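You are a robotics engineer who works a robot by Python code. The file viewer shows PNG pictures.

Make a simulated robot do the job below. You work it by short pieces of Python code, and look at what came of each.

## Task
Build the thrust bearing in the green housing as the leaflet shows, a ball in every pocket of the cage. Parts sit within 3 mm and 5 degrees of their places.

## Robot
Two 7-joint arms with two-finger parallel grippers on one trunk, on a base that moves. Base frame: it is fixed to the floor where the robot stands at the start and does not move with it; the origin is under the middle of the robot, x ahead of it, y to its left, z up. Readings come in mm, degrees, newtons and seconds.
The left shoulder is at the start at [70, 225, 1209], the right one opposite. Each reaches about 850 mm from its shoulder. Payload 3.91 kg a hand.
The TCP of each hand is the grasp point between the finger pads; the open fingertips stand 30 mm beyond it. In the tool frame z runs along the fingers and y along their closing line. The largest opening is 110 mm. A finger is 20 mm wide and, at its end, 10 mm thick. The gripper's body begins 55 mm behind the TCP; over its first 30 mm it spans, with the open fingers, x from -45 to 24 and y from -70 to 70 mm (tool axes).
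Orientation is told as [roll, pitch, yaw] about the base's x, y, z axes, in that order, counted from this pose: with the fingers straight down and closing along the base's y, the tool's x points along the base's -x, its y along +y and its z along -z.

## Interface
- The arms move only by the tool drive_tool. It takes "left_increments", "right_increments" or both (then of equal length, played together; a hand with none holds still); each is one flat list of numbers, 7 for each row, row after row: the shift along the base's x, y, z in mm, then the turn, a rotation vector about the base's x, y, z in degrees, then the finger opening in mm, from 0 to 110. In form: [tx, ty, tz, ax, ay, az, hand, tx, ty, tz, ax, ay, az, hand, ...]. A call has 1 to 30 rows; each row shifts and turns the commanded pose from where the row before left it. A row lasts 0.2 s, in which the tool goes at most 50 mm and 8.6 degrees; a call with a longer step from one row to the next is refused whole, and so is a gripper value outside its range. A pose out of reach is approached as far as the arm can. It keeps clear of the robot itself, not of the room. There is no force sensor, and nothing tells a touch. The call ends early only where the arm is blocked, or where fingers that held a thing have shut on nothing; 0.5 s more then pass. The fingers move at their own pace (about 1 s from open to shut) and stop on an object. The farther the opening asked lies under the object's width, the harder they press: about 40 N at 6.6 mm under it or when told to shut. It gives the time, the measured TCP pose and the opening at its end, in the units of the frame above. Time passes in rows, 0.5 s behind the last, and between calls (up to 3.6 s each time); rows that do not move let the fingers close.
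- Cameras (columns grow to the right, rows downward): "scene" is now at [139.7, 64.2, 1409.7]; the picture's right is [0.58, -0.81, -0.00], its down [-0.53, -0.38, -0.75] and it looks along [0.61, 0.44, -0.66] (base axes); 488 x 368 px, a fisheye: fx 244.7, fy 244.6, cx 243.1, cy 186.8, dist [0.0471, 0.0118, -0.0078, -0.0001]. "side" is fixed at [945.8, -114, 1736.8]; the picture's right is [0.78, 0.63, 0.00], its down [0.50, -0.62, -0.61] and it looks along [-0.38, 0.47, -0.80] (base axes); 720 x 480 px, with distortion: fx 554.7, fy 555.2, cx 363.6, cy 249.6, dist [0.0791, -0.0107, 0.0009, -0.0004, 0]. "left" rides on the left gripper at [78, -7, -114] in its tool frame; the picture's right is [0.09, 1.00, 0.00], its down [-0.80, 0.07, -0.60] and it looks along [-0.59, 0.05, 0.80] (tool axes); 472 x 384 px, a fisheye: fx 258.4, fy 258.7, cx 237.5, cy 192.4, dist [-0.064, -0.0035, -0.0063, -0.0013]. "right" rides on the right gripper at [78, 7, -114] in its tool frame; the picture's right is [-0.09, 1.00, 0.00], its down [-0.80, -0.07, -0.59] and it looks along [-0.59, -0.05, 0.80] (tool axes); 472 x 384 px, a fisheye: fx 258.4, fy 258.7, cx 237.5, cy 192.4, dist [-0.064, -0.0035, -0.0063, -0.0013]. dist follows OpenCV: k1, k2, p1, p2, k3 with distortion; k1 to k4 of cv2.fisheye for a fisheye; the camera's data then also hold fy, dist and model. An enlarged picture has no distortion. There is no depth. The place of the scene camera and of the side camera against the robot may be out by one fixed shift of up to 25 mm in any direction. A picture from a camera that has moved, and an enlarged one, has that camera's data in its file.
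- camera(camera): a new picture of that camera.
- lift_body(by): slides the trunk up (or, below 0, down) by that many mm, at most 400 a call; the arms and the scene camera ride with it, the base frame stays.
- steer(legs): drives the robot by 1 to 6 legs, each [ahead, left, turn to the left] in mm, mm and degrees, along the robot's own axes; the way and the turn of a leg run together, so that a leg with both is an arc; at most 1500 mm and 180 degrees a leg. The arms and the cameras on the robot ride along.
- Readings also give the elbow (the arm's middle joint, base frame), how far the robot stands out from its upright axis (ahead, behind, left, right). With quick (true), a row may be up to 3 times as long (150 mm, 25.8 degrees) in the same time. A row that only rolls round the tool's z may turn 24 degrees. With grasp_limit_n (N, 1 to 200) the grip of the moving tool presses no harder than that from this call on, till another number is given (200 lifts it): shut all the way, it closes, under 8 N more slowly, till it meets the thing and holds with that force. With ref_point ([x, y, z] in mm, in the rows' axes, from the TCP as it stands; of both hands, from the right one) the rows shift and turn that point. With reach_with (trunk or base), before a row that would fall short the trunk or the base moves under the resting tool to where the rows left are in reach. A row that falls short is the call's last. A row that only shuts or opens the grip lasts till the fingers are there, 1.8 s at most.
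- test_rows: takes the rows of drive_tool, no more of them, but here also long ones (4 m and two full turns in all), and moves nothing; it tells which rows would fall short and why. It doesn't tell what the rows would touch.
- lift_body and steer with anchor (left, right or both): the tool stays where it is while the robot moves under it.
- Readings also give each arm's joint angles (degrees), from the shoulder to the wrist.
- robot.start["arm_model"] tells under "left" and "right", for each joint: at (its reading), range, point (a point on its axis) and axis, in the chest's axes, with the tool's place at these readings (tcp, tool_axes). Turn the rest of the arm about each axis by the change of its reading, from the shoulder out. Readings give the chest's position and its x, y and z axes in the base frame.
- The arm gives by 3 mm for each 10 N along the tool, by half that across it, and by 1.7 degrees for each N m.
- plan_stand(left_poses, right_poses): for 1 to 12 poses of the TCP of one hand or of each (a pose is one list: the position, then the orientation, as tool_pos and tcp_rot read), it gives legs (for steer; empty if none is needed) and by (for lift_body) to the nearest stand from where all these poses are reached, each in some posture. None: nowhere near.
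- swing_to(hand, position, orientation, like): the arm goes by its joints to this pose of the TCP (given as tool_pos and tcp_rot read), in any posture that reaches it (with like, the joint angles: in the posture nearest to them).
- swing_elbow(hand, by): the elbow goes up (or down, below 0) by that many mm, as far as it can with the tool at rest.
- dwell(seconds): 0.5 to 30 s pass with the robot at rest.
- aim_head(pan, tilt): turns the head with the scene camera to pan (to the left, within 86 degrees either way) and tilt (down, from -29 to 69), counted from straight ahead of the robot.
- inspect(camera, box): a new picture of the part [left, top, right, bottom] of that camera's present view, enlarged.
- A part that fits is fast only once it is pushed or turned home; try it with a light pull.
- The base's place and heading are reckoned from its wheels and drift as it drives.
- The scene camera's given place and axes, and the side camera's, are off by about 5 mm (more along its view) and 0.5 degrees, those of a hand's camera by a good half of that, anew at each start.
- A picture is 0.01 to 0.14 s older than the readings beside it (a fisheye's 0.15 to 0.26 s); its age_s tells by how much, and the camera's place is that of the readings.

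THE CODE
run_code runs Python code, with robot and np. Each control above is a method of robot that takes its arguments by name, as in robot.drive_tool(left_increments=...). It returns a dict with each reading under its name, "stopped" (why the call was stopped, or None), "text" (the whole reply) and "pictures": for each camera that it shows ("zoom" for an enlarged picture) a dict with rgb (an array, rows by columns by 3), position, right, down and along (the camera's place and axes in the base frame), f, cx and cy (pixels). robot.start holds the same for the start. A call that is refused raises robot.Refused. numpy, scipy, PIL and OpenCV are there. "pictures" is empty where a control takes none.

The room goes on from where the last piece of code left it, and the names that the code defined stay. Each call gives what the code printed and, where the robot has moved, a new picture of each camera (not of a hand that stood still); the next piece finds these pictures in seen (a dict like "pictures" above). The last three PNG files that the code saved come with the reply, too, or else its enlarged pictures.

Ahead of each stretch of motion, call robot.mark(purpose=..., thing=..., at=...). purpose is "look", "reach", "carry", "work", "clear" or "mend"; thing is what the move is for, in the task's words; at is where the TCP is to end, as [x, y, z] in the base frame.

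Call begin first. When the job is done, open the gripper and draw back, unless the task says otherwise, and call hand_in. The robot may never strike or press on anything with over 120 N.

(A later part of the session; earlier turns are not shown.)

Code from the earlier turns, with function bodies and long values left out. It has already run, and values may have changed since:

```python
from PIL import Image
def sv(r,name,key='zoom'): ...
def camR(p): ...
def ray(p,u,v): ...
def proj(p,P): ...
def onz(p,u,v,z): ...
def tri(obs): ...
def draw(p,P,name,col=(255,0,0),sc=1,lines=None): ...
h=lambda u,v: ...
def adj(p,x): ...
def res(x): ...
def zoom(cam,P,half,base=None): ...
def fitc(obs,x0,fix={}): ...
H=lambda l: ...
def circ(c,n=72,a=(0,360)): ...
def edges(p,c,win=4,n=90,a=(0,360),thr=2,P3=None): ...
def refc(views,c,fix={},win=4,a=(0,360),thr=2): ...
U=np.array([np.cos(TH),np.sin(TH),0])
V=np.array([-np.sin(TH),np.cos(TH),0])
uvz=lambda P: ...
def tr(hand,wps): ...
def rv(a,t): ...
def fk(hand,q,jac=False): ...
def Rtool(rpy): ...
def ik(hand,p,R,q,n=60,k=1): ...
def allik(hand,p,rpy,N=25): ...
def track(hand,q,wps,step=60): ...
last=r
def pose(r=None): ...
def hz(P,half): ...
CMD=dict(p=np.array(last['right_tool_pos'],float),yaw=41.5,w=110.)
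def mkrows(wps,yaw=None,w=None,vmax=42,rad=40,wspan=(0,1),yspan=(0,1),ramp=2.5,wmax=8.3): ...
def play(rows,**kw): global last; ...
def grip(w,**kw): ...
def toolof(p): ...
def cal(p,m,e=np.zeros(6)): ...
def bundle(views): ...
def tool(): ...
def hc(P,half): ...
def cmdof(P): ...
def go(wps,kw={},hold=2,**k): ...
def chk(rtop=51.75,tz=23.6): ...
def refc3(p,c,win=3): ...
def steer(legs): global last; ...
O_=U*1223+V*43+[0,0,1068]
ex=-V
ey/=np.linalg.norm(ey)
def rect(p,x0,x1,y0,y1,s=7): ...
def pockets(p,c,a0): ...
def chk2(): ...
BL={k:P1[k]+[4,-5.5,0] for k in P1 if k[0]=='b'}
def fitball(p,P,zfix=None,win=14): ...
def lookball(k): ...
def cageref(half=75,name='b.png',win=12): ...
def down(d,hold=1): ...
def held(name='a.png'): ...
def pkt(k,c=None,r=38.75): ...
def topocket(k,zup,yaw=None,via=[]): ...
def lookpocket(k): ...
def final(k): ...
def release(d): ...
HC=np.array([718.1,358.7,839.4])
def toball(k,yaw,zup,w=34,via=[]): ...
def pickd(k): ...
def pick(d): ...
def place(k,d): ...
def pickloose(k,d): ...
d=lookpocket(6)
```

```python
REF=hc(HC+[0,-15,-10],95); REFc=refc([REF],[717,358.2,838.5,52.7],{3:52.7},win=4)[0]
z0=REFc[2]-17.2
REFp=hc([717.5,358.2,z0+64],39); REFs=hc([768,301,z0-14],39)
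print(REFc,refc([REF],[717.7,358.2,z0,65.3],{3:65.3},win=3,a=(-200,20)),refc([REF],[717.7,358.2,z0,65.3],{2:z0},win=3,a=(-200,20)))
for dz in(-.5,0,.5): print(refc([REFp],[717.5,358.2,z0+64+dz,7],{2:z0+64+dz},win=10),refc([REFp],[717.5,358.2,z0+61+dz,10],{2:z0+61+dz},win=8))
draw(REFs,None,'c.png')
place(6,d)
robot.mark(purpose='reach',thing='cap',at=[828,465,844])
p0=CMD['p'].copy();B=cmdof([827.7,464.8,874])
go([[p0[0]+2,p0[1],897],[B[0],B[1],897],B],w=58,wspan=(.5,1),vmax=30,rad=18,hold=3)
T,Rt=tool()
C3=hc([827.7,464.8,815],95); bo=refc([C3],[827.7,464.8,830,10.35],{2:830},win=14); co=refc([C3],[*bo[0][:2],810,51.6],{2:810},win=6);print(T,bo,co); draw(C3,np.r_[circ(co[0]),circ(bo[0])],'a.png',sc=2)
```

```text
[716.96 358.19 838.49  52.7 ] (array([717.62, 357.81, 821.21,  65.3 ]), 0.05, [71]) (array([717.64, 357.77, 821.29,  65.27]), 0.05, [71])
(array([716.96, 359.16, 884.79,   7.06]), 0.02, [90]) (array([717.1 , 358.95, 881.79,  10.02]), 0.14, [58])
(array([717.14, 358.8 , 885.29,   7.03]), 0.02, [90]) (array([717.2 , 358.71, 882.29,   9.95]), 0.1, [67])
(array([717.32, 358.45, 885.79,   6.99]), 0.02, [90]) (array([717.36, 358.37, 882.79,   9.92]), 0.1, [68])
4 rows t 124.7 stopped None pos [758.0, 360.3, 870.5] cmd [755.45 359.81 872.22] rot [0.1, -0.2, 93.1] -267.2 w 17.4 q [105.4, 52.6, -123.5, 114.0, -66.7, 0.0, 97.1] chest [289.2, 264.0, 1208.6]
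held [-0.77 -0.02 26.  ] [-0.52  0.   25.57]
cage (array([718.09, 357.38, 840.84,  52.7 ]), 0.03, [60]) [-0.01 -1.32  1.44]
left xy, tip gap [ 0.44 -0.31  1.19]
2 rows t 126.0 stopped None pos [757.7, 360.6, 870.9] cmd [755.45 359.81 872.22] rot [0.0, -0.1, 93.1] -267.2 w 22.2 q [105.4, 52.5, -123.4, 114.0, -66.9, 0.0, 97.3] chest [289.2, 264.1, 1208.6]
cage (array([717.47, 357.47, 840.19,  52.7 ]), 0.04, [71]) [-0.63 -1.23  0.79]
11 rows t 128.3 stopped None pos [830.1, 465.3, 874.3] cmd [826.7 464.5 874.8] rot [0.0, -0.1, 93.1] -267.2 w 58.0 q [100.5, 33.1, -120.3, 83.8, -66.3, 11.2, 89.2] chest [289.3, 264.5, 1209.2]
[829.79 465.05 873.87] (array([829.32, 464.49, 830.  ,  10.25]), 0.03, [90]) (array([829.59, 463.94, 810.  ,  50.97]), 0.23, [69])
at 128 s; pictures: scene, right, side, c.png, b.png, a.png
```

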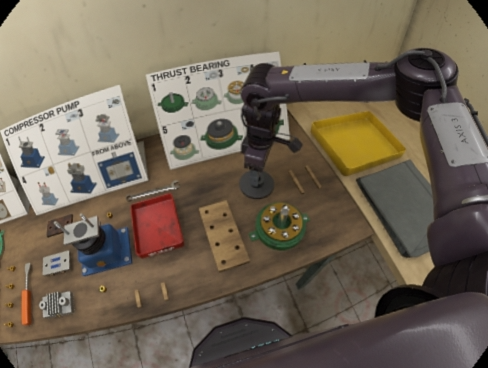

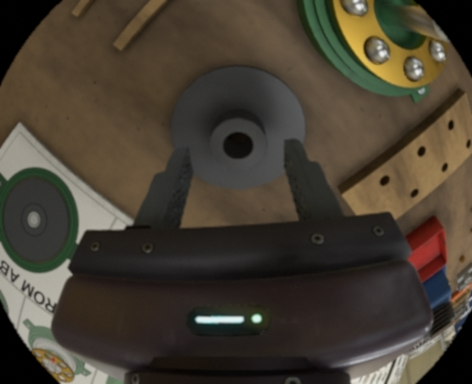

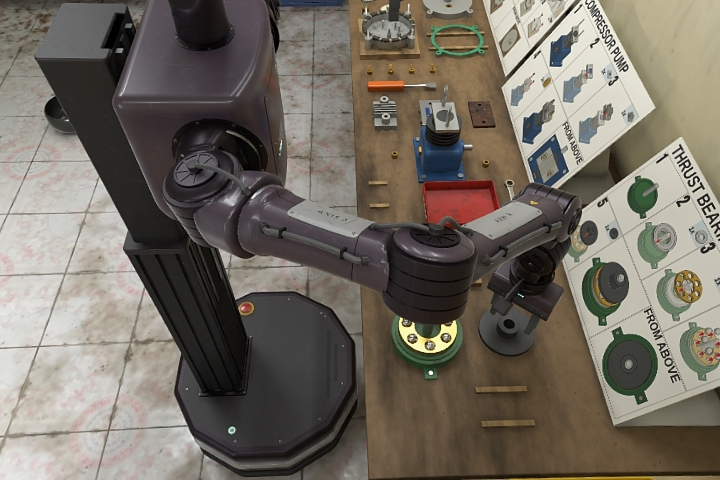

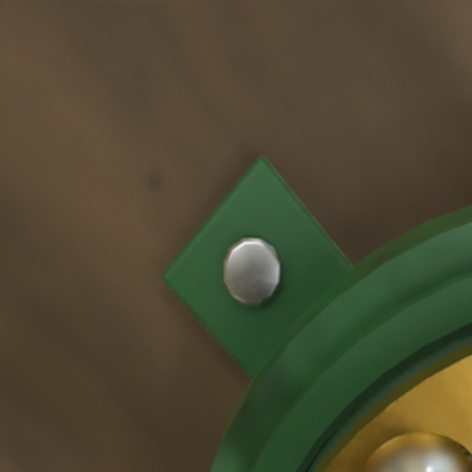

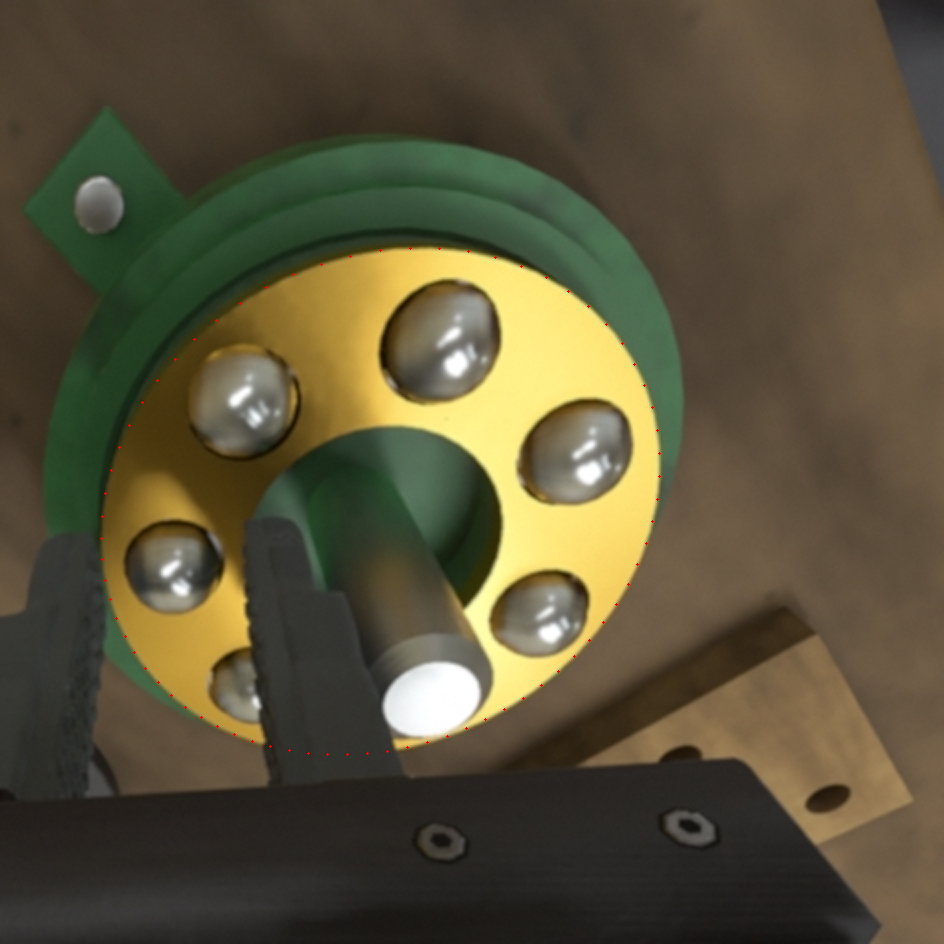

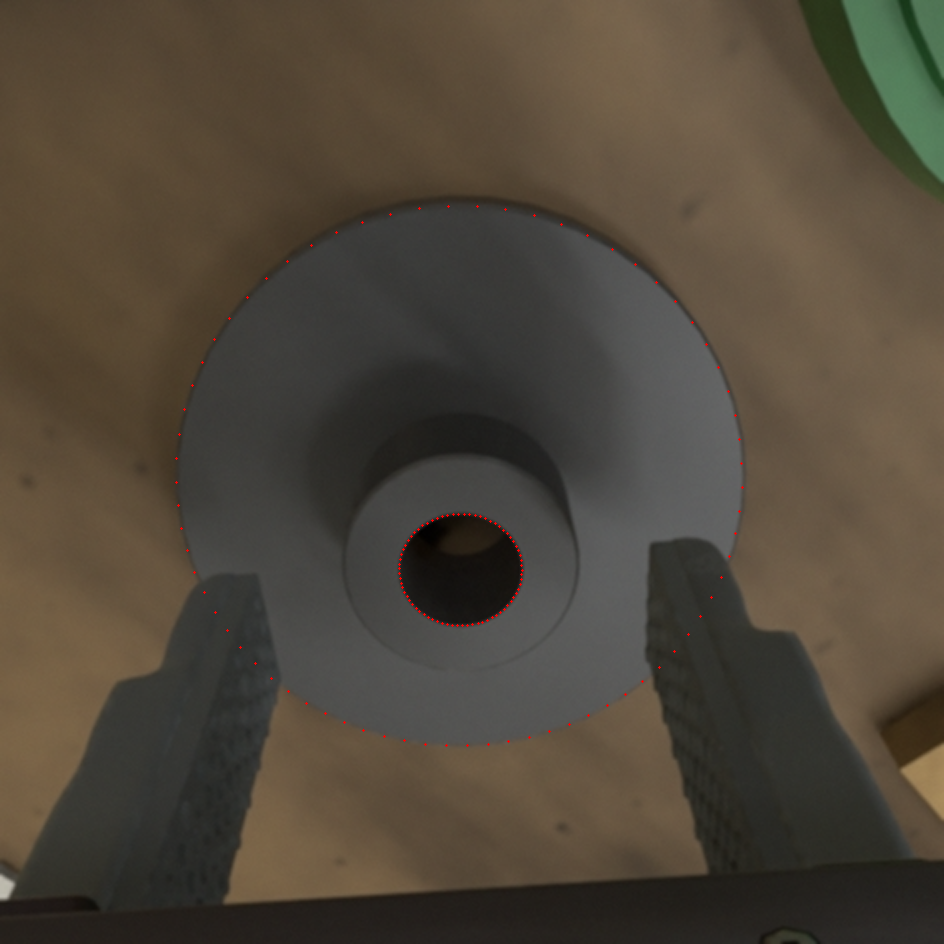

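```python
draw(zoom('scene',[718,358,845],33),None,'c.png',sc=2)
down(np.array([-.45,-.35,-30.8]))
play([[0,0,0,0,0,0,0]],grasp_limit_n=35); assert 35<last['right_width']<42
robot.mark(purpose='carry',thing='cap',at=[718,358,888])
p0=CMD['p'].copy();B=np.array([716.3,358.6,936])
go([[p0[0],p0[1],900],[800,436,944],[B[0],B[1],946],B],vmax=26,rad=20,ramp=3,hold=3)
T,Rt=tool()
C3=hc(T+Rt@[10,0,45],100); bo=refc([C3],[*(T+Rt@[0,0,13.7]),10.3],{3:10.3},win=10); co=refc([C3],[*(T+Rt@[0,0,33.7]),51.5],{3:51.5},win=6);print(T,bo,co,Rt.T@(bo[0][:3]-T),Rt.T@(co[0][:3]-T)); draw(C3,np.r_[circ(co[0]),circ(bo[0]),circ([718,358,822.3,65.3]),circ([717.4,358.4,839.5,52.7])],'a.png',sc=2)
draw(zoom('scene',[718,358,880],40),None,'b.png',sc=2)
```

```text
7 rows t 129.8 stopped None pos [827.2, 463.7, 843.2] cmd [826.25 464.15 844.  ] rot [0.0, -0.1, 93.1] -267.2 w 58.0 q [96.8, 32.2, -120.8, 81.8, -63.6, 9.2, 88.7] chest [289.3, 264.4, 1209.3]
1 rows t 131.6 stopped None pos [828.5, 463.7, 843.3] cmd [826.25 464.15 844.  ] rot [0.0, -0.2, 93.0] -267.2 w 39.2 q [96.8, 32.4, -120.7, 81.8, -63.6, 9.3, 88.5] chest [289.5, 264.0, 1209.2]
15 rows t 134.6 stopped None pos [718.3, 358.3, 935.3] cmd [716.3 358.6 936. ] rot [0.1, -0.2, 93.0] -267.2 w 39.2 q [115.5, 52.9, -121.4, 124.7, -72.5, 6.4, 107.1] chest [288.4, 264.2, 1208.3]
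[716.69 358.86 933.76] (array([716.7 , 359.47, 920.05,  10.3 ]), 0.04, [73]) (array([716.56, 358.81, 899.55,  51.5 ]), 0.22, [52]) [-0.56 -0.09 13.72] [ 0.16  0.   34.21]
at 135 s; pictures: scene, right, side, c.png, a.png, b.png
```

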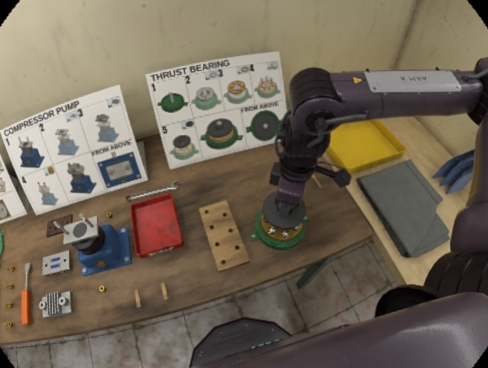

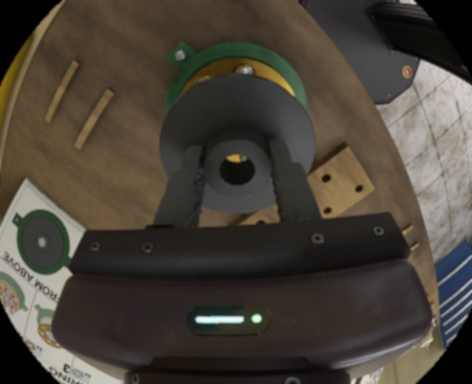

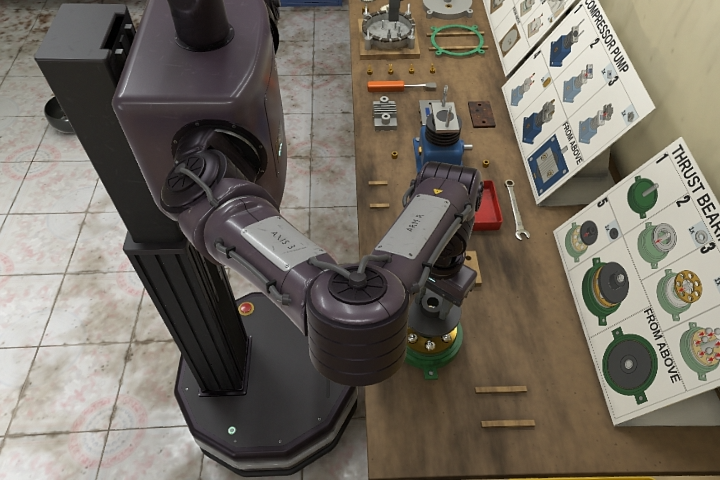

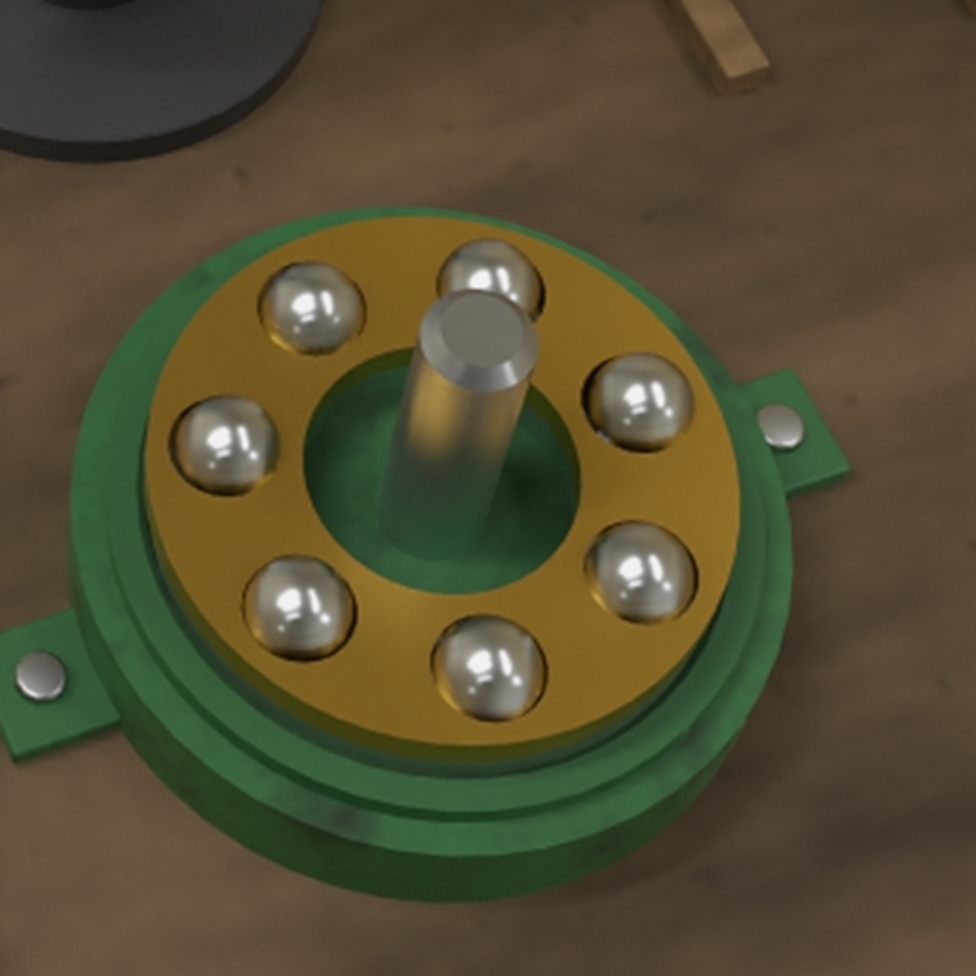

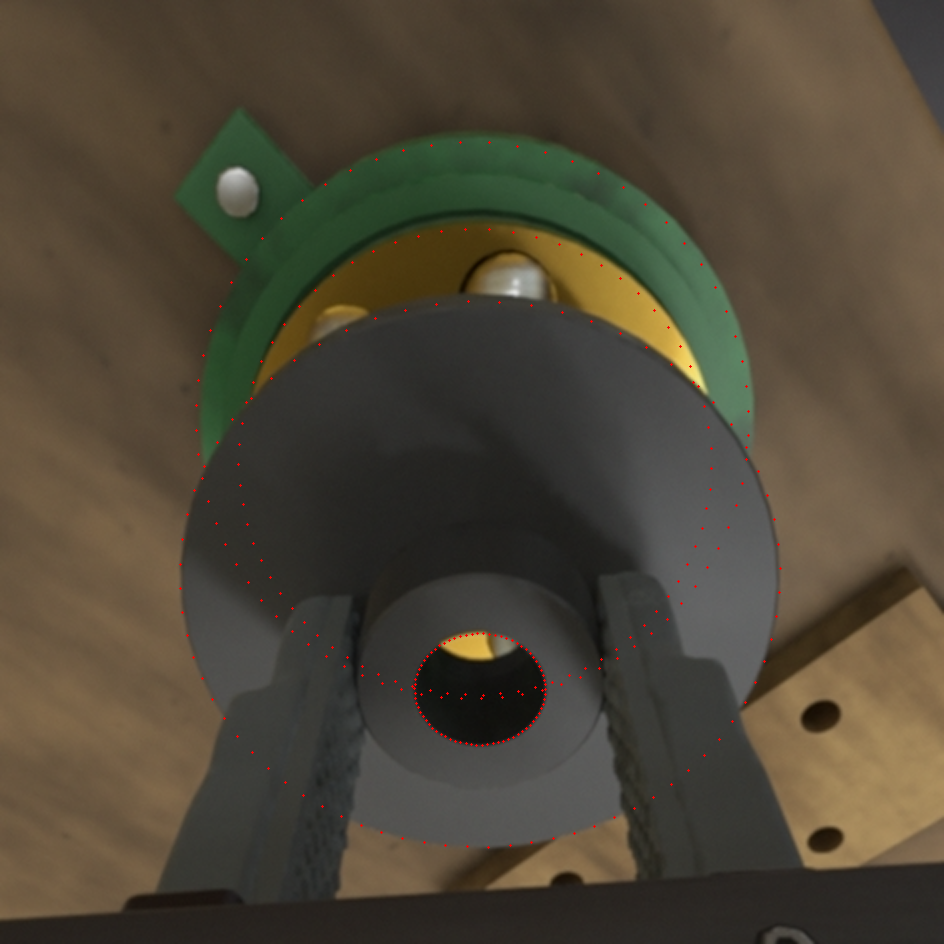

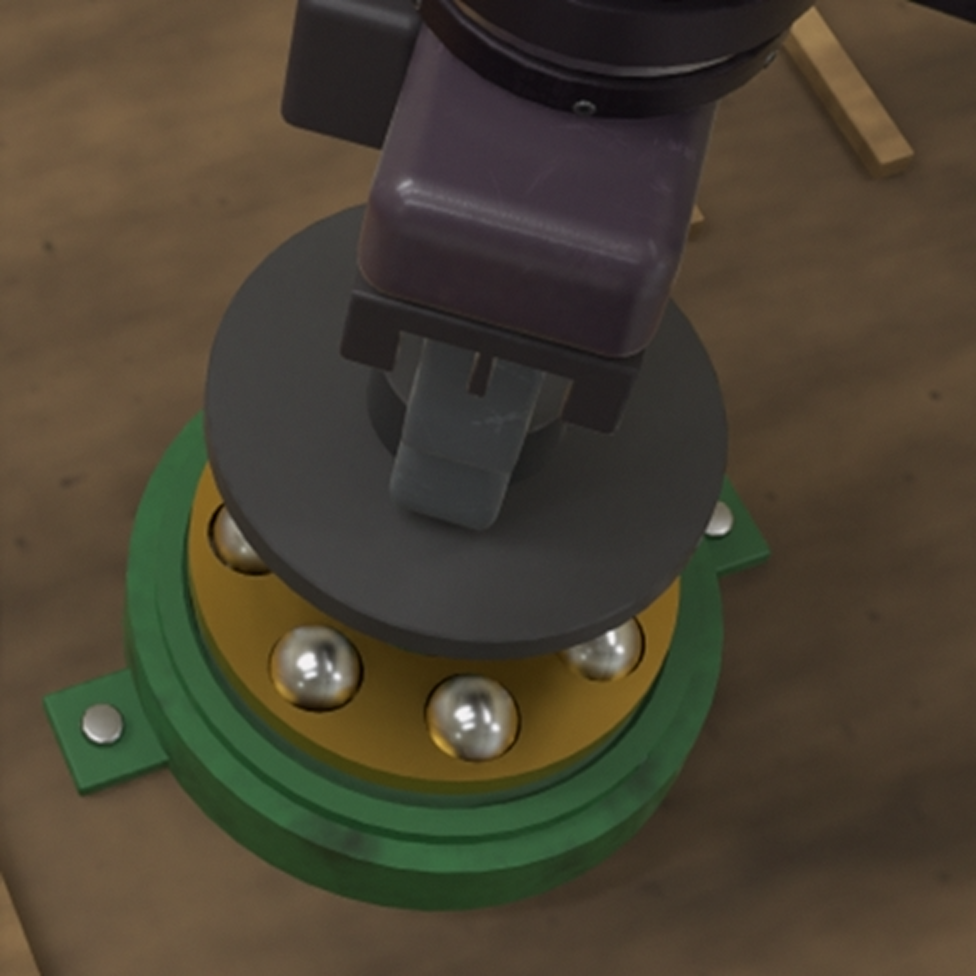

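```python
sR=onz(REFs,252,271,807.3);postR=np.array([717.3,358.45])
for dz in(-1,0,1,2):
    b=refc([C3],[717.3,356.5,821.3+dz,65.3],{2:821.3+dz},win=4,a=(-185,10));c=refc([C3],[716.7,357,838.5+dz,52.7],{2:838.5+dz,3:52.7},win=3,a=(-155,-20))
    s=onz(C3,*h(238,192),807.3+dz)
    print(dz,b,c,'post by body',b[0][:2]+postR-[717.64,357.77],'cage',c[0][:2]+postR-REFc[:2],'screw',(s-sR)[:2]+postR)
bb=refc([C3],[716.6,359.2,892,10.3],{2:892,3:10.3},win=3,a=(45,135));print('bore bottom',bb)
hb=refc([C3],[716.7,359.4,920,19.6],{2:920},win=2);print('hub',hb, refc3(C3,co[0]))
```

```text
-1 (array([716.88, 357.66, 820.3 ,  65.72]), 0.07, [59]) (array([716.44, 357.51, 837.5 ,  52.7 ]), 0.08, [52]) post by body [716.54 358.34] cage [716.78 357.77] screw [716.82 357.93]
0 (array([716.87, 357.32, 821.3 ,  65.44]), 0.08, [63]) (array([716.4 , 357.53, 838.5 ,  52.7 ]), 0.06, [55]) post by body [716.53 358.  ] cage [716.74 357.8 ] screw [716.6  357.84]
1 (array([716.87, 356.95, 822.3 ,  65.12]), 0.07, [61]) (array([716.44, 357.43, 839.5 ,  52.7 ]), 0.09, [63]) post by body [716.53 357.63] cage [716.77 357.69] screw [716.38 357.76]
2 (array([716.85, 356.6 , 823.3 ,  64.83]), 0.08, [64]) (array([716.45, 357.36, 840.5 ,  52.7 ]), 0.14, [67]) post by body [716.51 357.28] cage [716.79 357.62] screw [716.16 357.67]
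bore bottom (array([716.69, 359.69, 892.  ,  10.3 ]), 0.03, [89])
hub (array([716.64, 359.16, 920.  ,  19.88]), 0.15, [55]) (array([716.54, 359.06, 899.18]), array([-0.25, -0.1 ]))
at 135 s; pictures: none, as the robot has not moved
```

```python
play([[0,-1.5,-2,0,0,0,0],[0,0,-4,0,0,0,0],[0,0,-4,0,0,0,0],[0,0,-4,0,0,0,0],[0,0,-3,0,0,0,0],[0,0,0,0,0,0,0]])
def chk3():
    T,Rt=tool()
    C3=hc(T+Rt@[10,0,45],105); hb=refc([C3],[*(T+Rt@[-.3,0,13.7]),19.8],{2:T[2]-13.7},win=4); co=refc([C3],[*(T+Rt@[0,0,34.2]),51.5],{3:51.5},win=4)
    b=refc([C3],[717.5,357.5,822,65.3],{3:65.3},win=6,a=(-185,10))
    print(T,hb,co,Rt.T@(co[0][:3]-T),'body',b,'cap-body',co[0][:3]-b[0][:3],refc3(C3,co[0])); draw(C3,np.r_[circ(co[0]),circ(b[0])],'a.png',sc=2)
chk3()
assert last['right_tool_pos'][2]-CMD['p'][2]<2
go([CMD['p']+[0,0,-24]],vmax=7,ramp=2)
chk3()
```

```text
6 rows t 135.9 stopped None pos [719.3, 357.7, 917.9] cmd [716.3 357.1 919. ] rot [0.1, -0.2, 93.0] -267.2 w 39.2 q [113.1, 52.8, -122.4, 124.0, -70.9, 4.0, 106.4] chest [288.5, 264.3, 1208.3]
[718.   357.48 918.04] (array([717.9 , 357.73, 904.34,  19.88]), 0.13, [63]) (array([717.78, 357.6 , 883.54,  51.5 ]), 0.14, [51]) [-0.06  0.01 34.49] body (array([717.94, 357.12, 820.36,  65.3 ]), 0.1, [65]) cap-body [-0.15  0.48 63.18] (array([717.8 , 357.62, 883.64]), array([0.11, 0.23]))
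8 rows t 137.6 stopped None pos [718.2, 357.3, 894.7] cmd [716.3 357.1 895. ] rot [0.1, -0.2, 93.0] -267.2 w 39.2 q [109.7, 52.1, -123.5, 122.6, -68.5, 0.8, 105.5] chest [288.5, 264.3, 1208.3]
[716.62 356.46 895.16] (array([716.53, 356.72, 881.46,  19.86]), 0.1, [60]) (array([716.44, 356.54, 860.8 ,  51.5 ]), 0.11, [49]) [ 0.03  0.02 34.36] body (array([716.74, 356.74, 823.39,  65.3 ]), 0.06, [72]) cap-body [-0.3  -0.2  37.41] (array([716.53, 356.64, 860.95]), array([0.34, 0.28]))
at 138 s; pictures: scene, right, side, a.png
```

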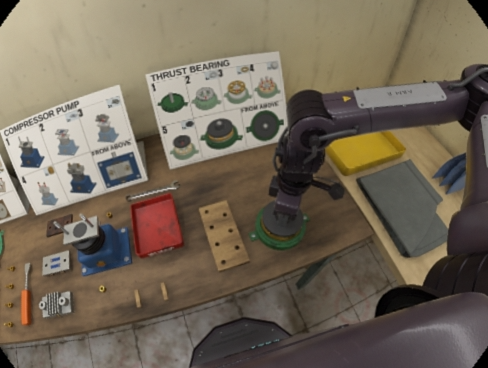

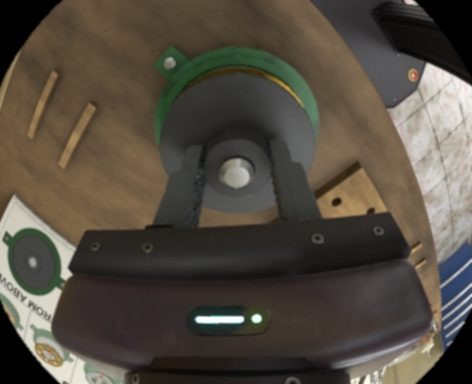

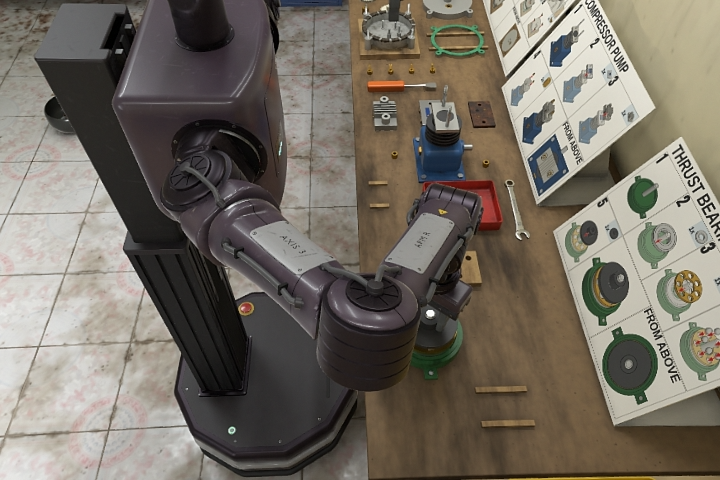

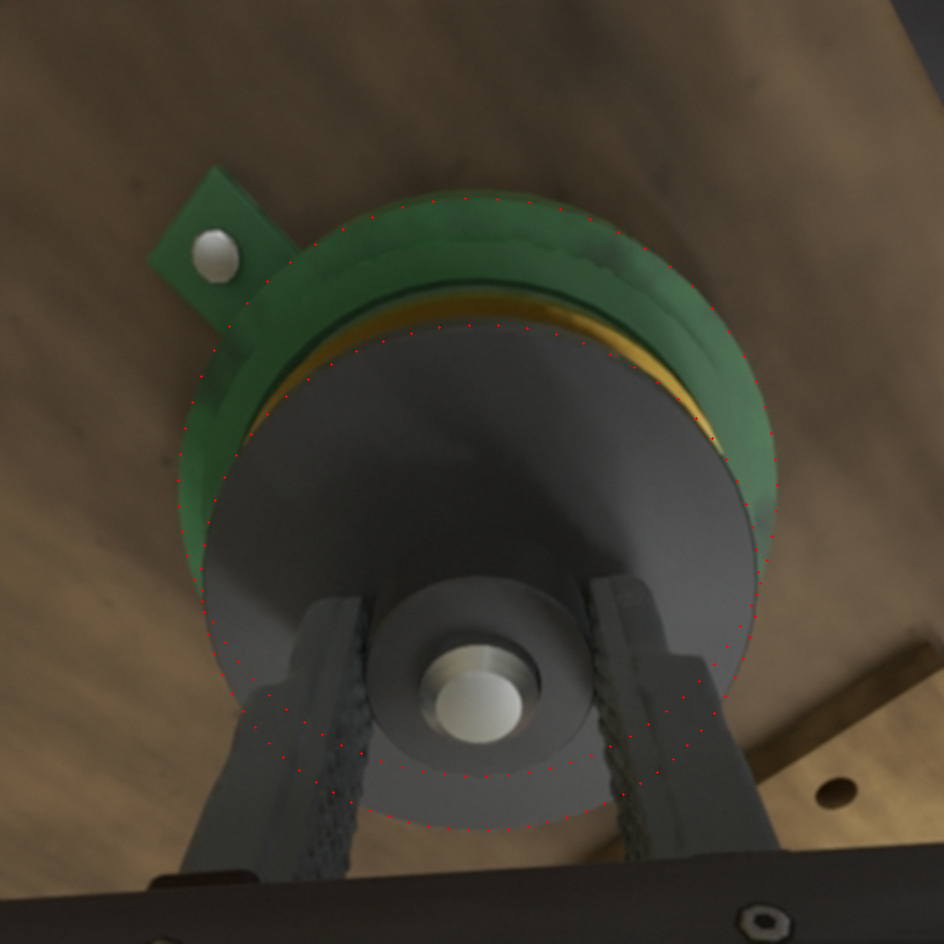

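```python
play([[0,0,-2.5,0,0,0,0],[0,0,-2.5,0,0,0,0],[0,0,-1.5,0,0,0,0]]+[[0,0,0,0,0,0,0]]*2)
chk3()
T,Rt=tool();p=hc([717,357,886],39);print('post top',refc([p],[717,357,886,7],{3:7},win=14))
```

```text
5 rows t 138.7 stopped None pos [718.1, 356.9, 892.9] cmd [716.3 357.1 888.5] rot [0.0, -0.1, 93.0] -267.2 w 39.2 q [109.1, 51.9, -123.6, 122.1, -68.2, 0.4, 105.3] chest [288.6, 263.0, 1207.7]
[716.5  358.39 892.03] (array([716.44, 358.64, 878.33,  19.86]), 0.09, [61]) (array([716.4 , 358.43, 857.67,  51.5 ]), 0.12, [52]) [ 0.06  0.   34.36] body (array([716.87, 358.29, 822.83,  65.3 ]), 0.07, [76]) cap-body [-0.47  0.14 34.84] (array([716.46, 358.6 , 857.84]), array([0.16, 0.42]))
post top (array([716.9 , 359.11, 887.14,   7.  ]), 0.02, [89])
at 139 s; pictures: scene, side, a.png
```

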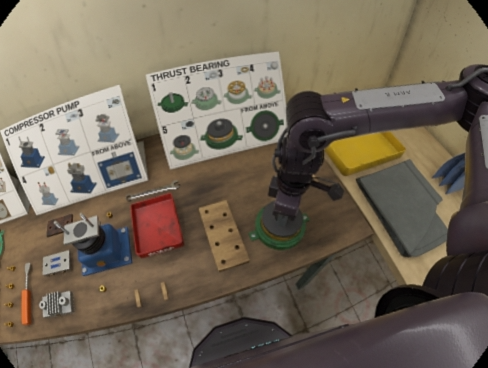

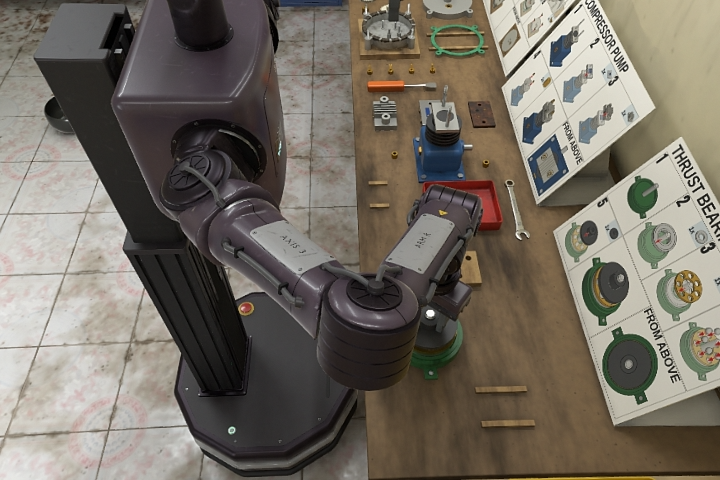

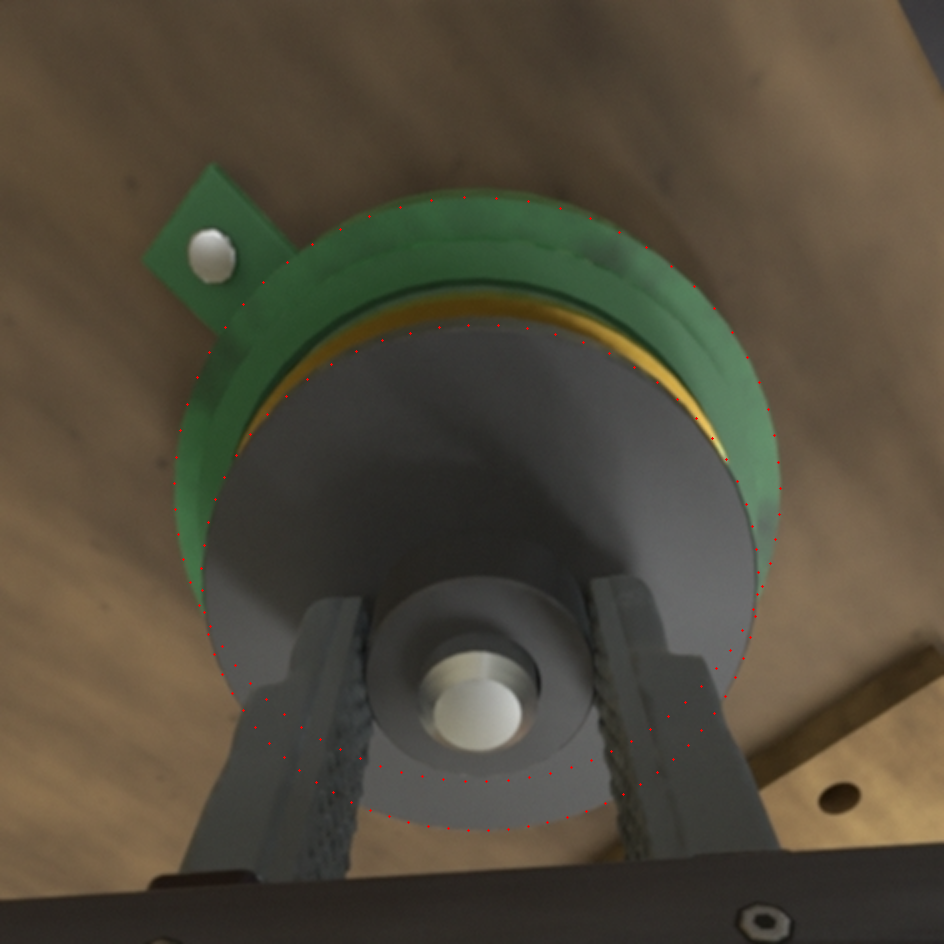

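```python
E_=U*740+V*-60+[0,0,1080]
robot.mark(purpose='clear',thing='cap',at=[float(a) for a in E_])
play([[0,0,2.5,0,0,0,70],[0,0,0,0,0,0,70]],grasp_limit_n=200)
chk3()
p0=CMD['p'].copy()
go([[p0[0],p0[1],970],E_],w=110,wspan=(.3,1),vmax=38,rad=40,hold=2)
draw(zoom('scene',[718,358,845],36),None,'b.png',sc=2)
sdz=zoom('side',[720,366,848],66);draw(sdz,None,'c.png',sc=2)
```

```text
2 rows t 139.6 stopped None pos [718.4, 356.5, 891.4] cmd [716.3 357.1 891. ] rot [0.0, -0.1, 93.0] -267.2 w 70.0 q [109.0, 51.9, -123.7, 122.1, -68.0, 0.2, 105.3] chest [288.8, 263.3, 1207.6]
[718.69 355.96 889.1 ] (array([718.45, 356.53, 875.4 ,  20.17]), 0.07, [68]) (array([718.5 , 355.37, 856.12,  51.5 ]), 0.12, [57]) [ 0.58  0.19 32.98] body (array([719.06, 355.42, 821.62,  65.3 ]), 0.07, [75]) cap-body [-0.56 -0.05 34.5 ] (array([718.46, 355.36, 856.18]), array([-0.03,  0.06]))
12 rows t 142.8 stopped None pos [598.1, 443.0, 1079.8] cmd [ 595.54  443.33 1080.  ] rot [0.0, -0.1, 93.0] -267.2 w 109.9 q [135.3, 28.5, -108.0, 124.8, -70.6, 34.8, 134.6] chest [287.8, 262.8, 1208.6]
at 143 s; pictures: scene, right, side, a.png, b.png, c.png
```

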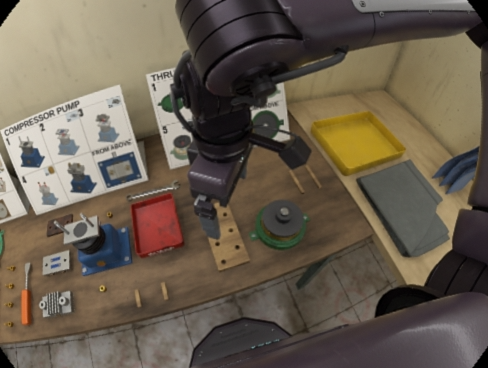

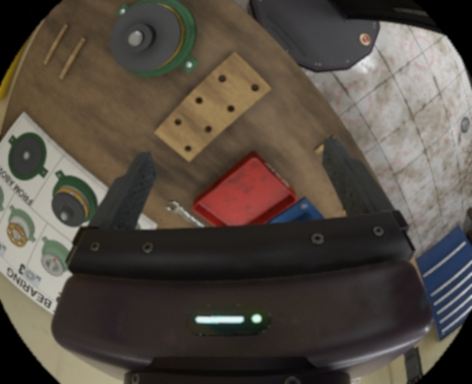

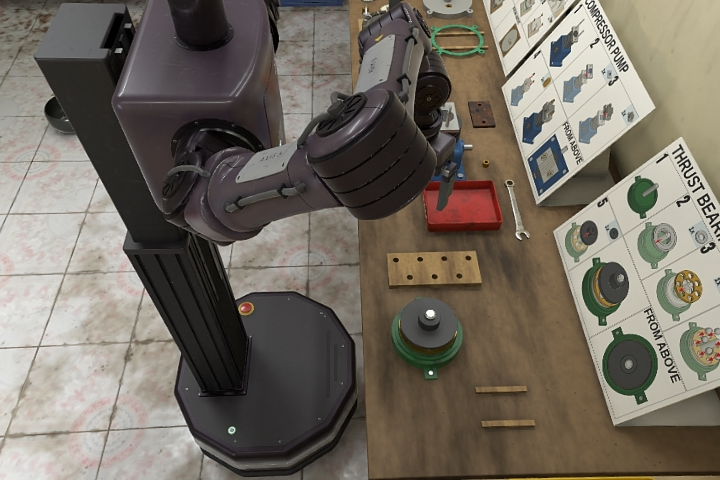

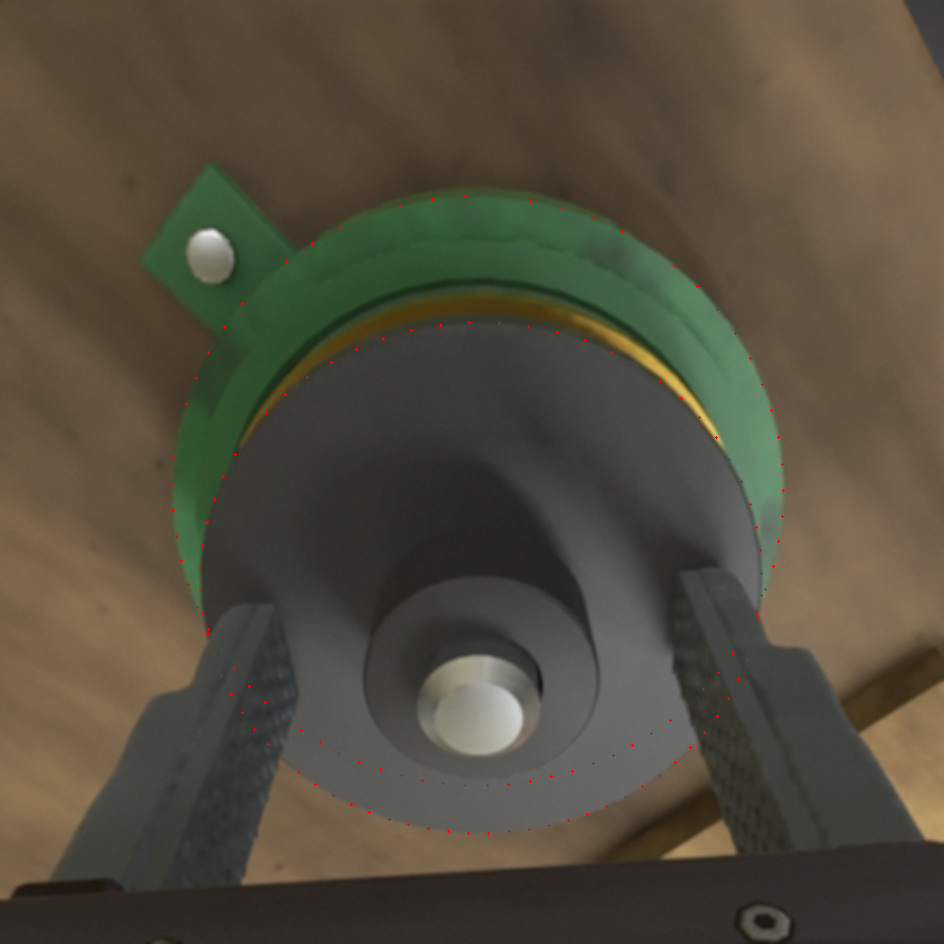

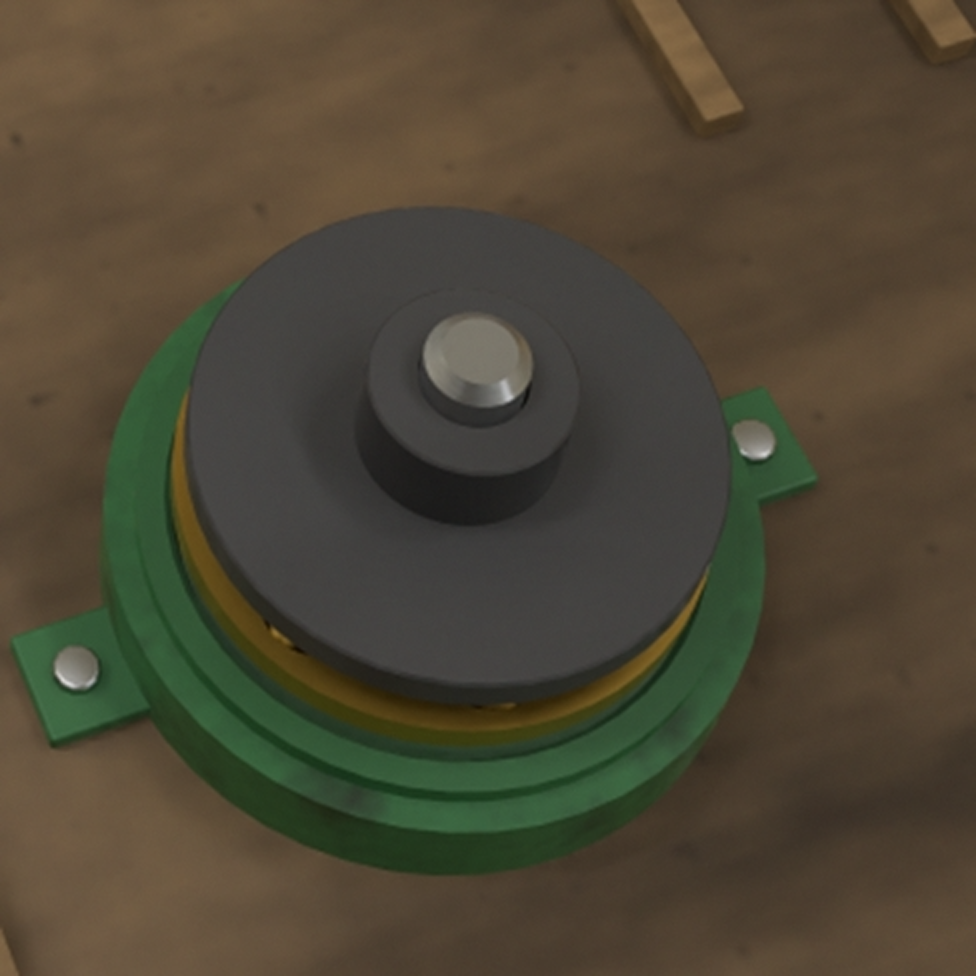

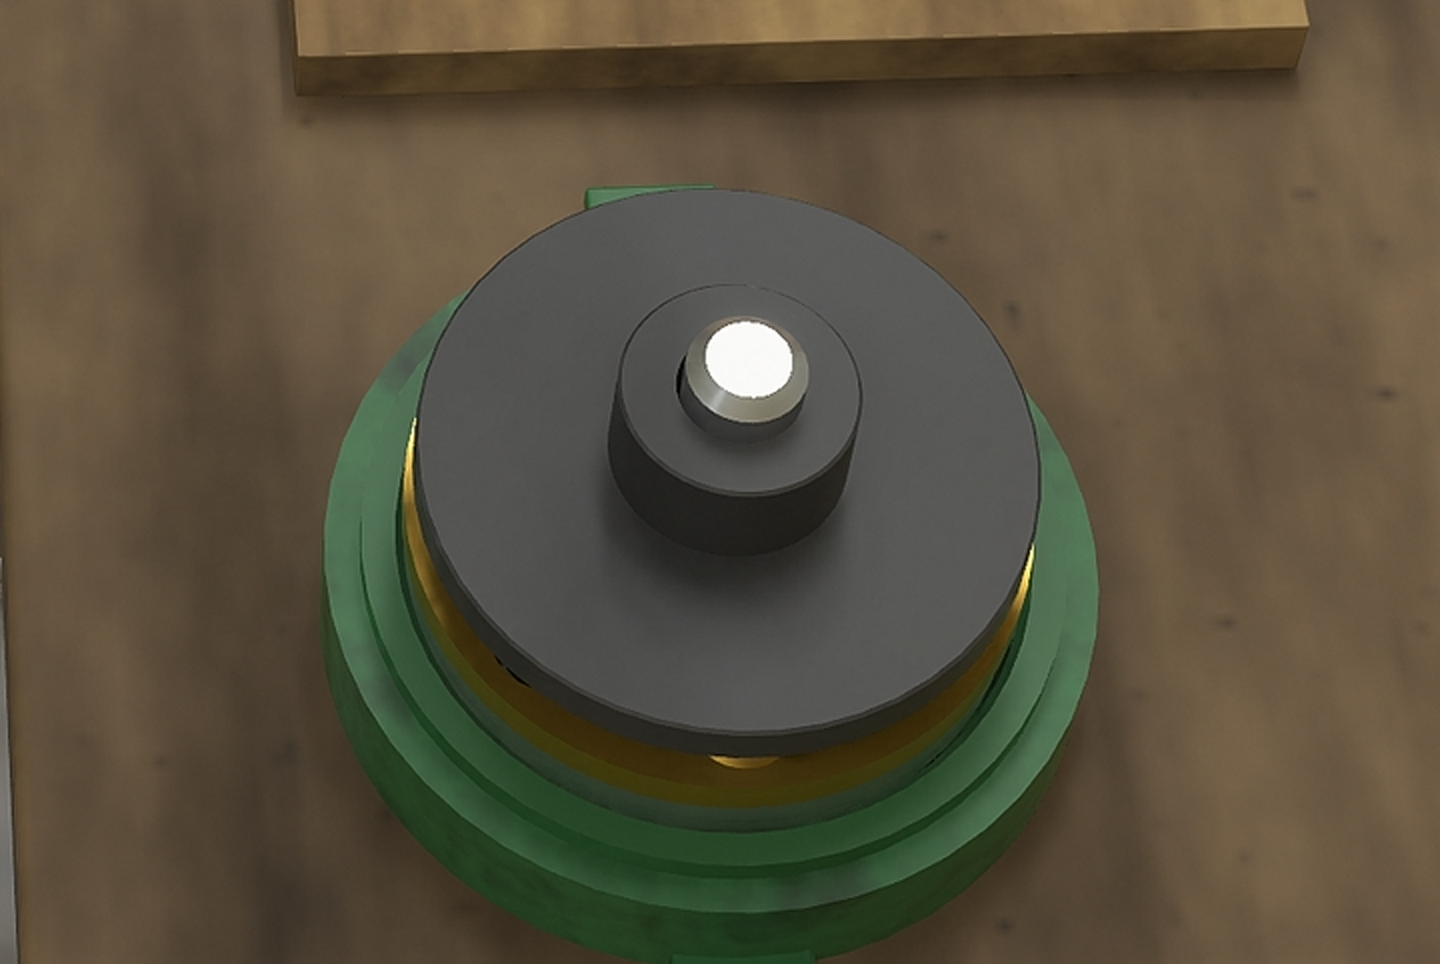

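```python
p=zoom('side',O_+190*ex+225*ey,75)
Image.fromarray(rect(p,110,275,155,298,6)).save('a.png')
```

```text
at 143 s; pictures: a.png
```

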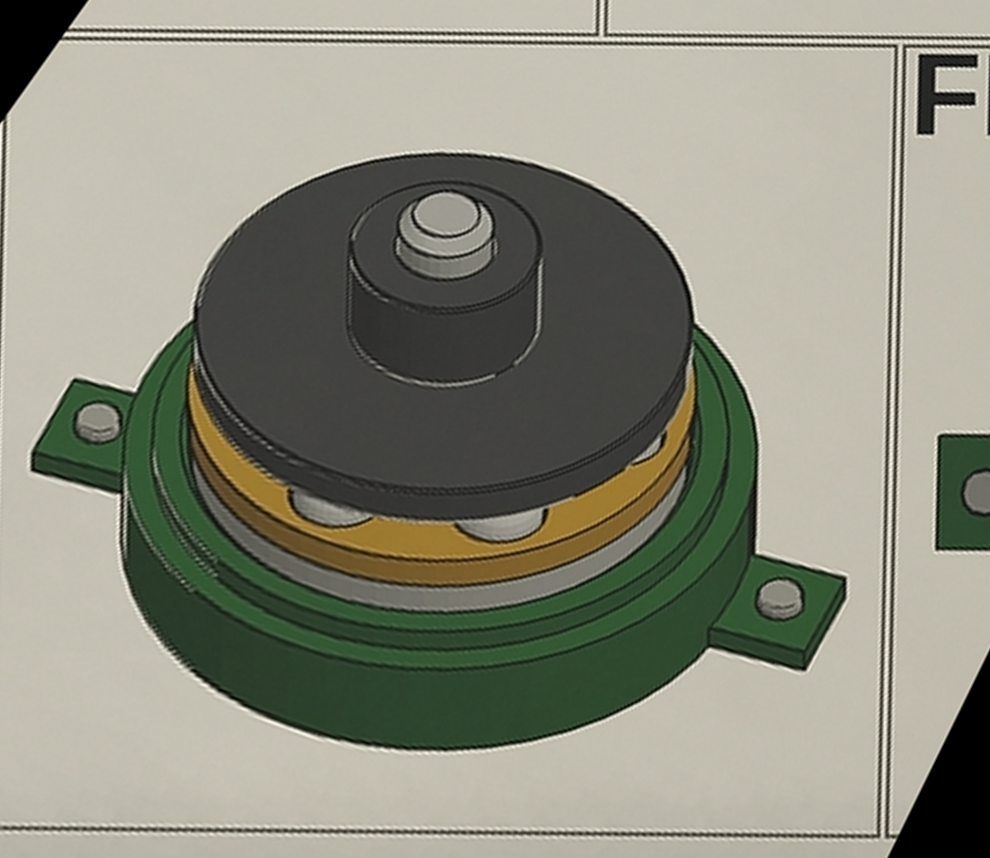

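Request:
hand_in()

```text
Handed in.
```

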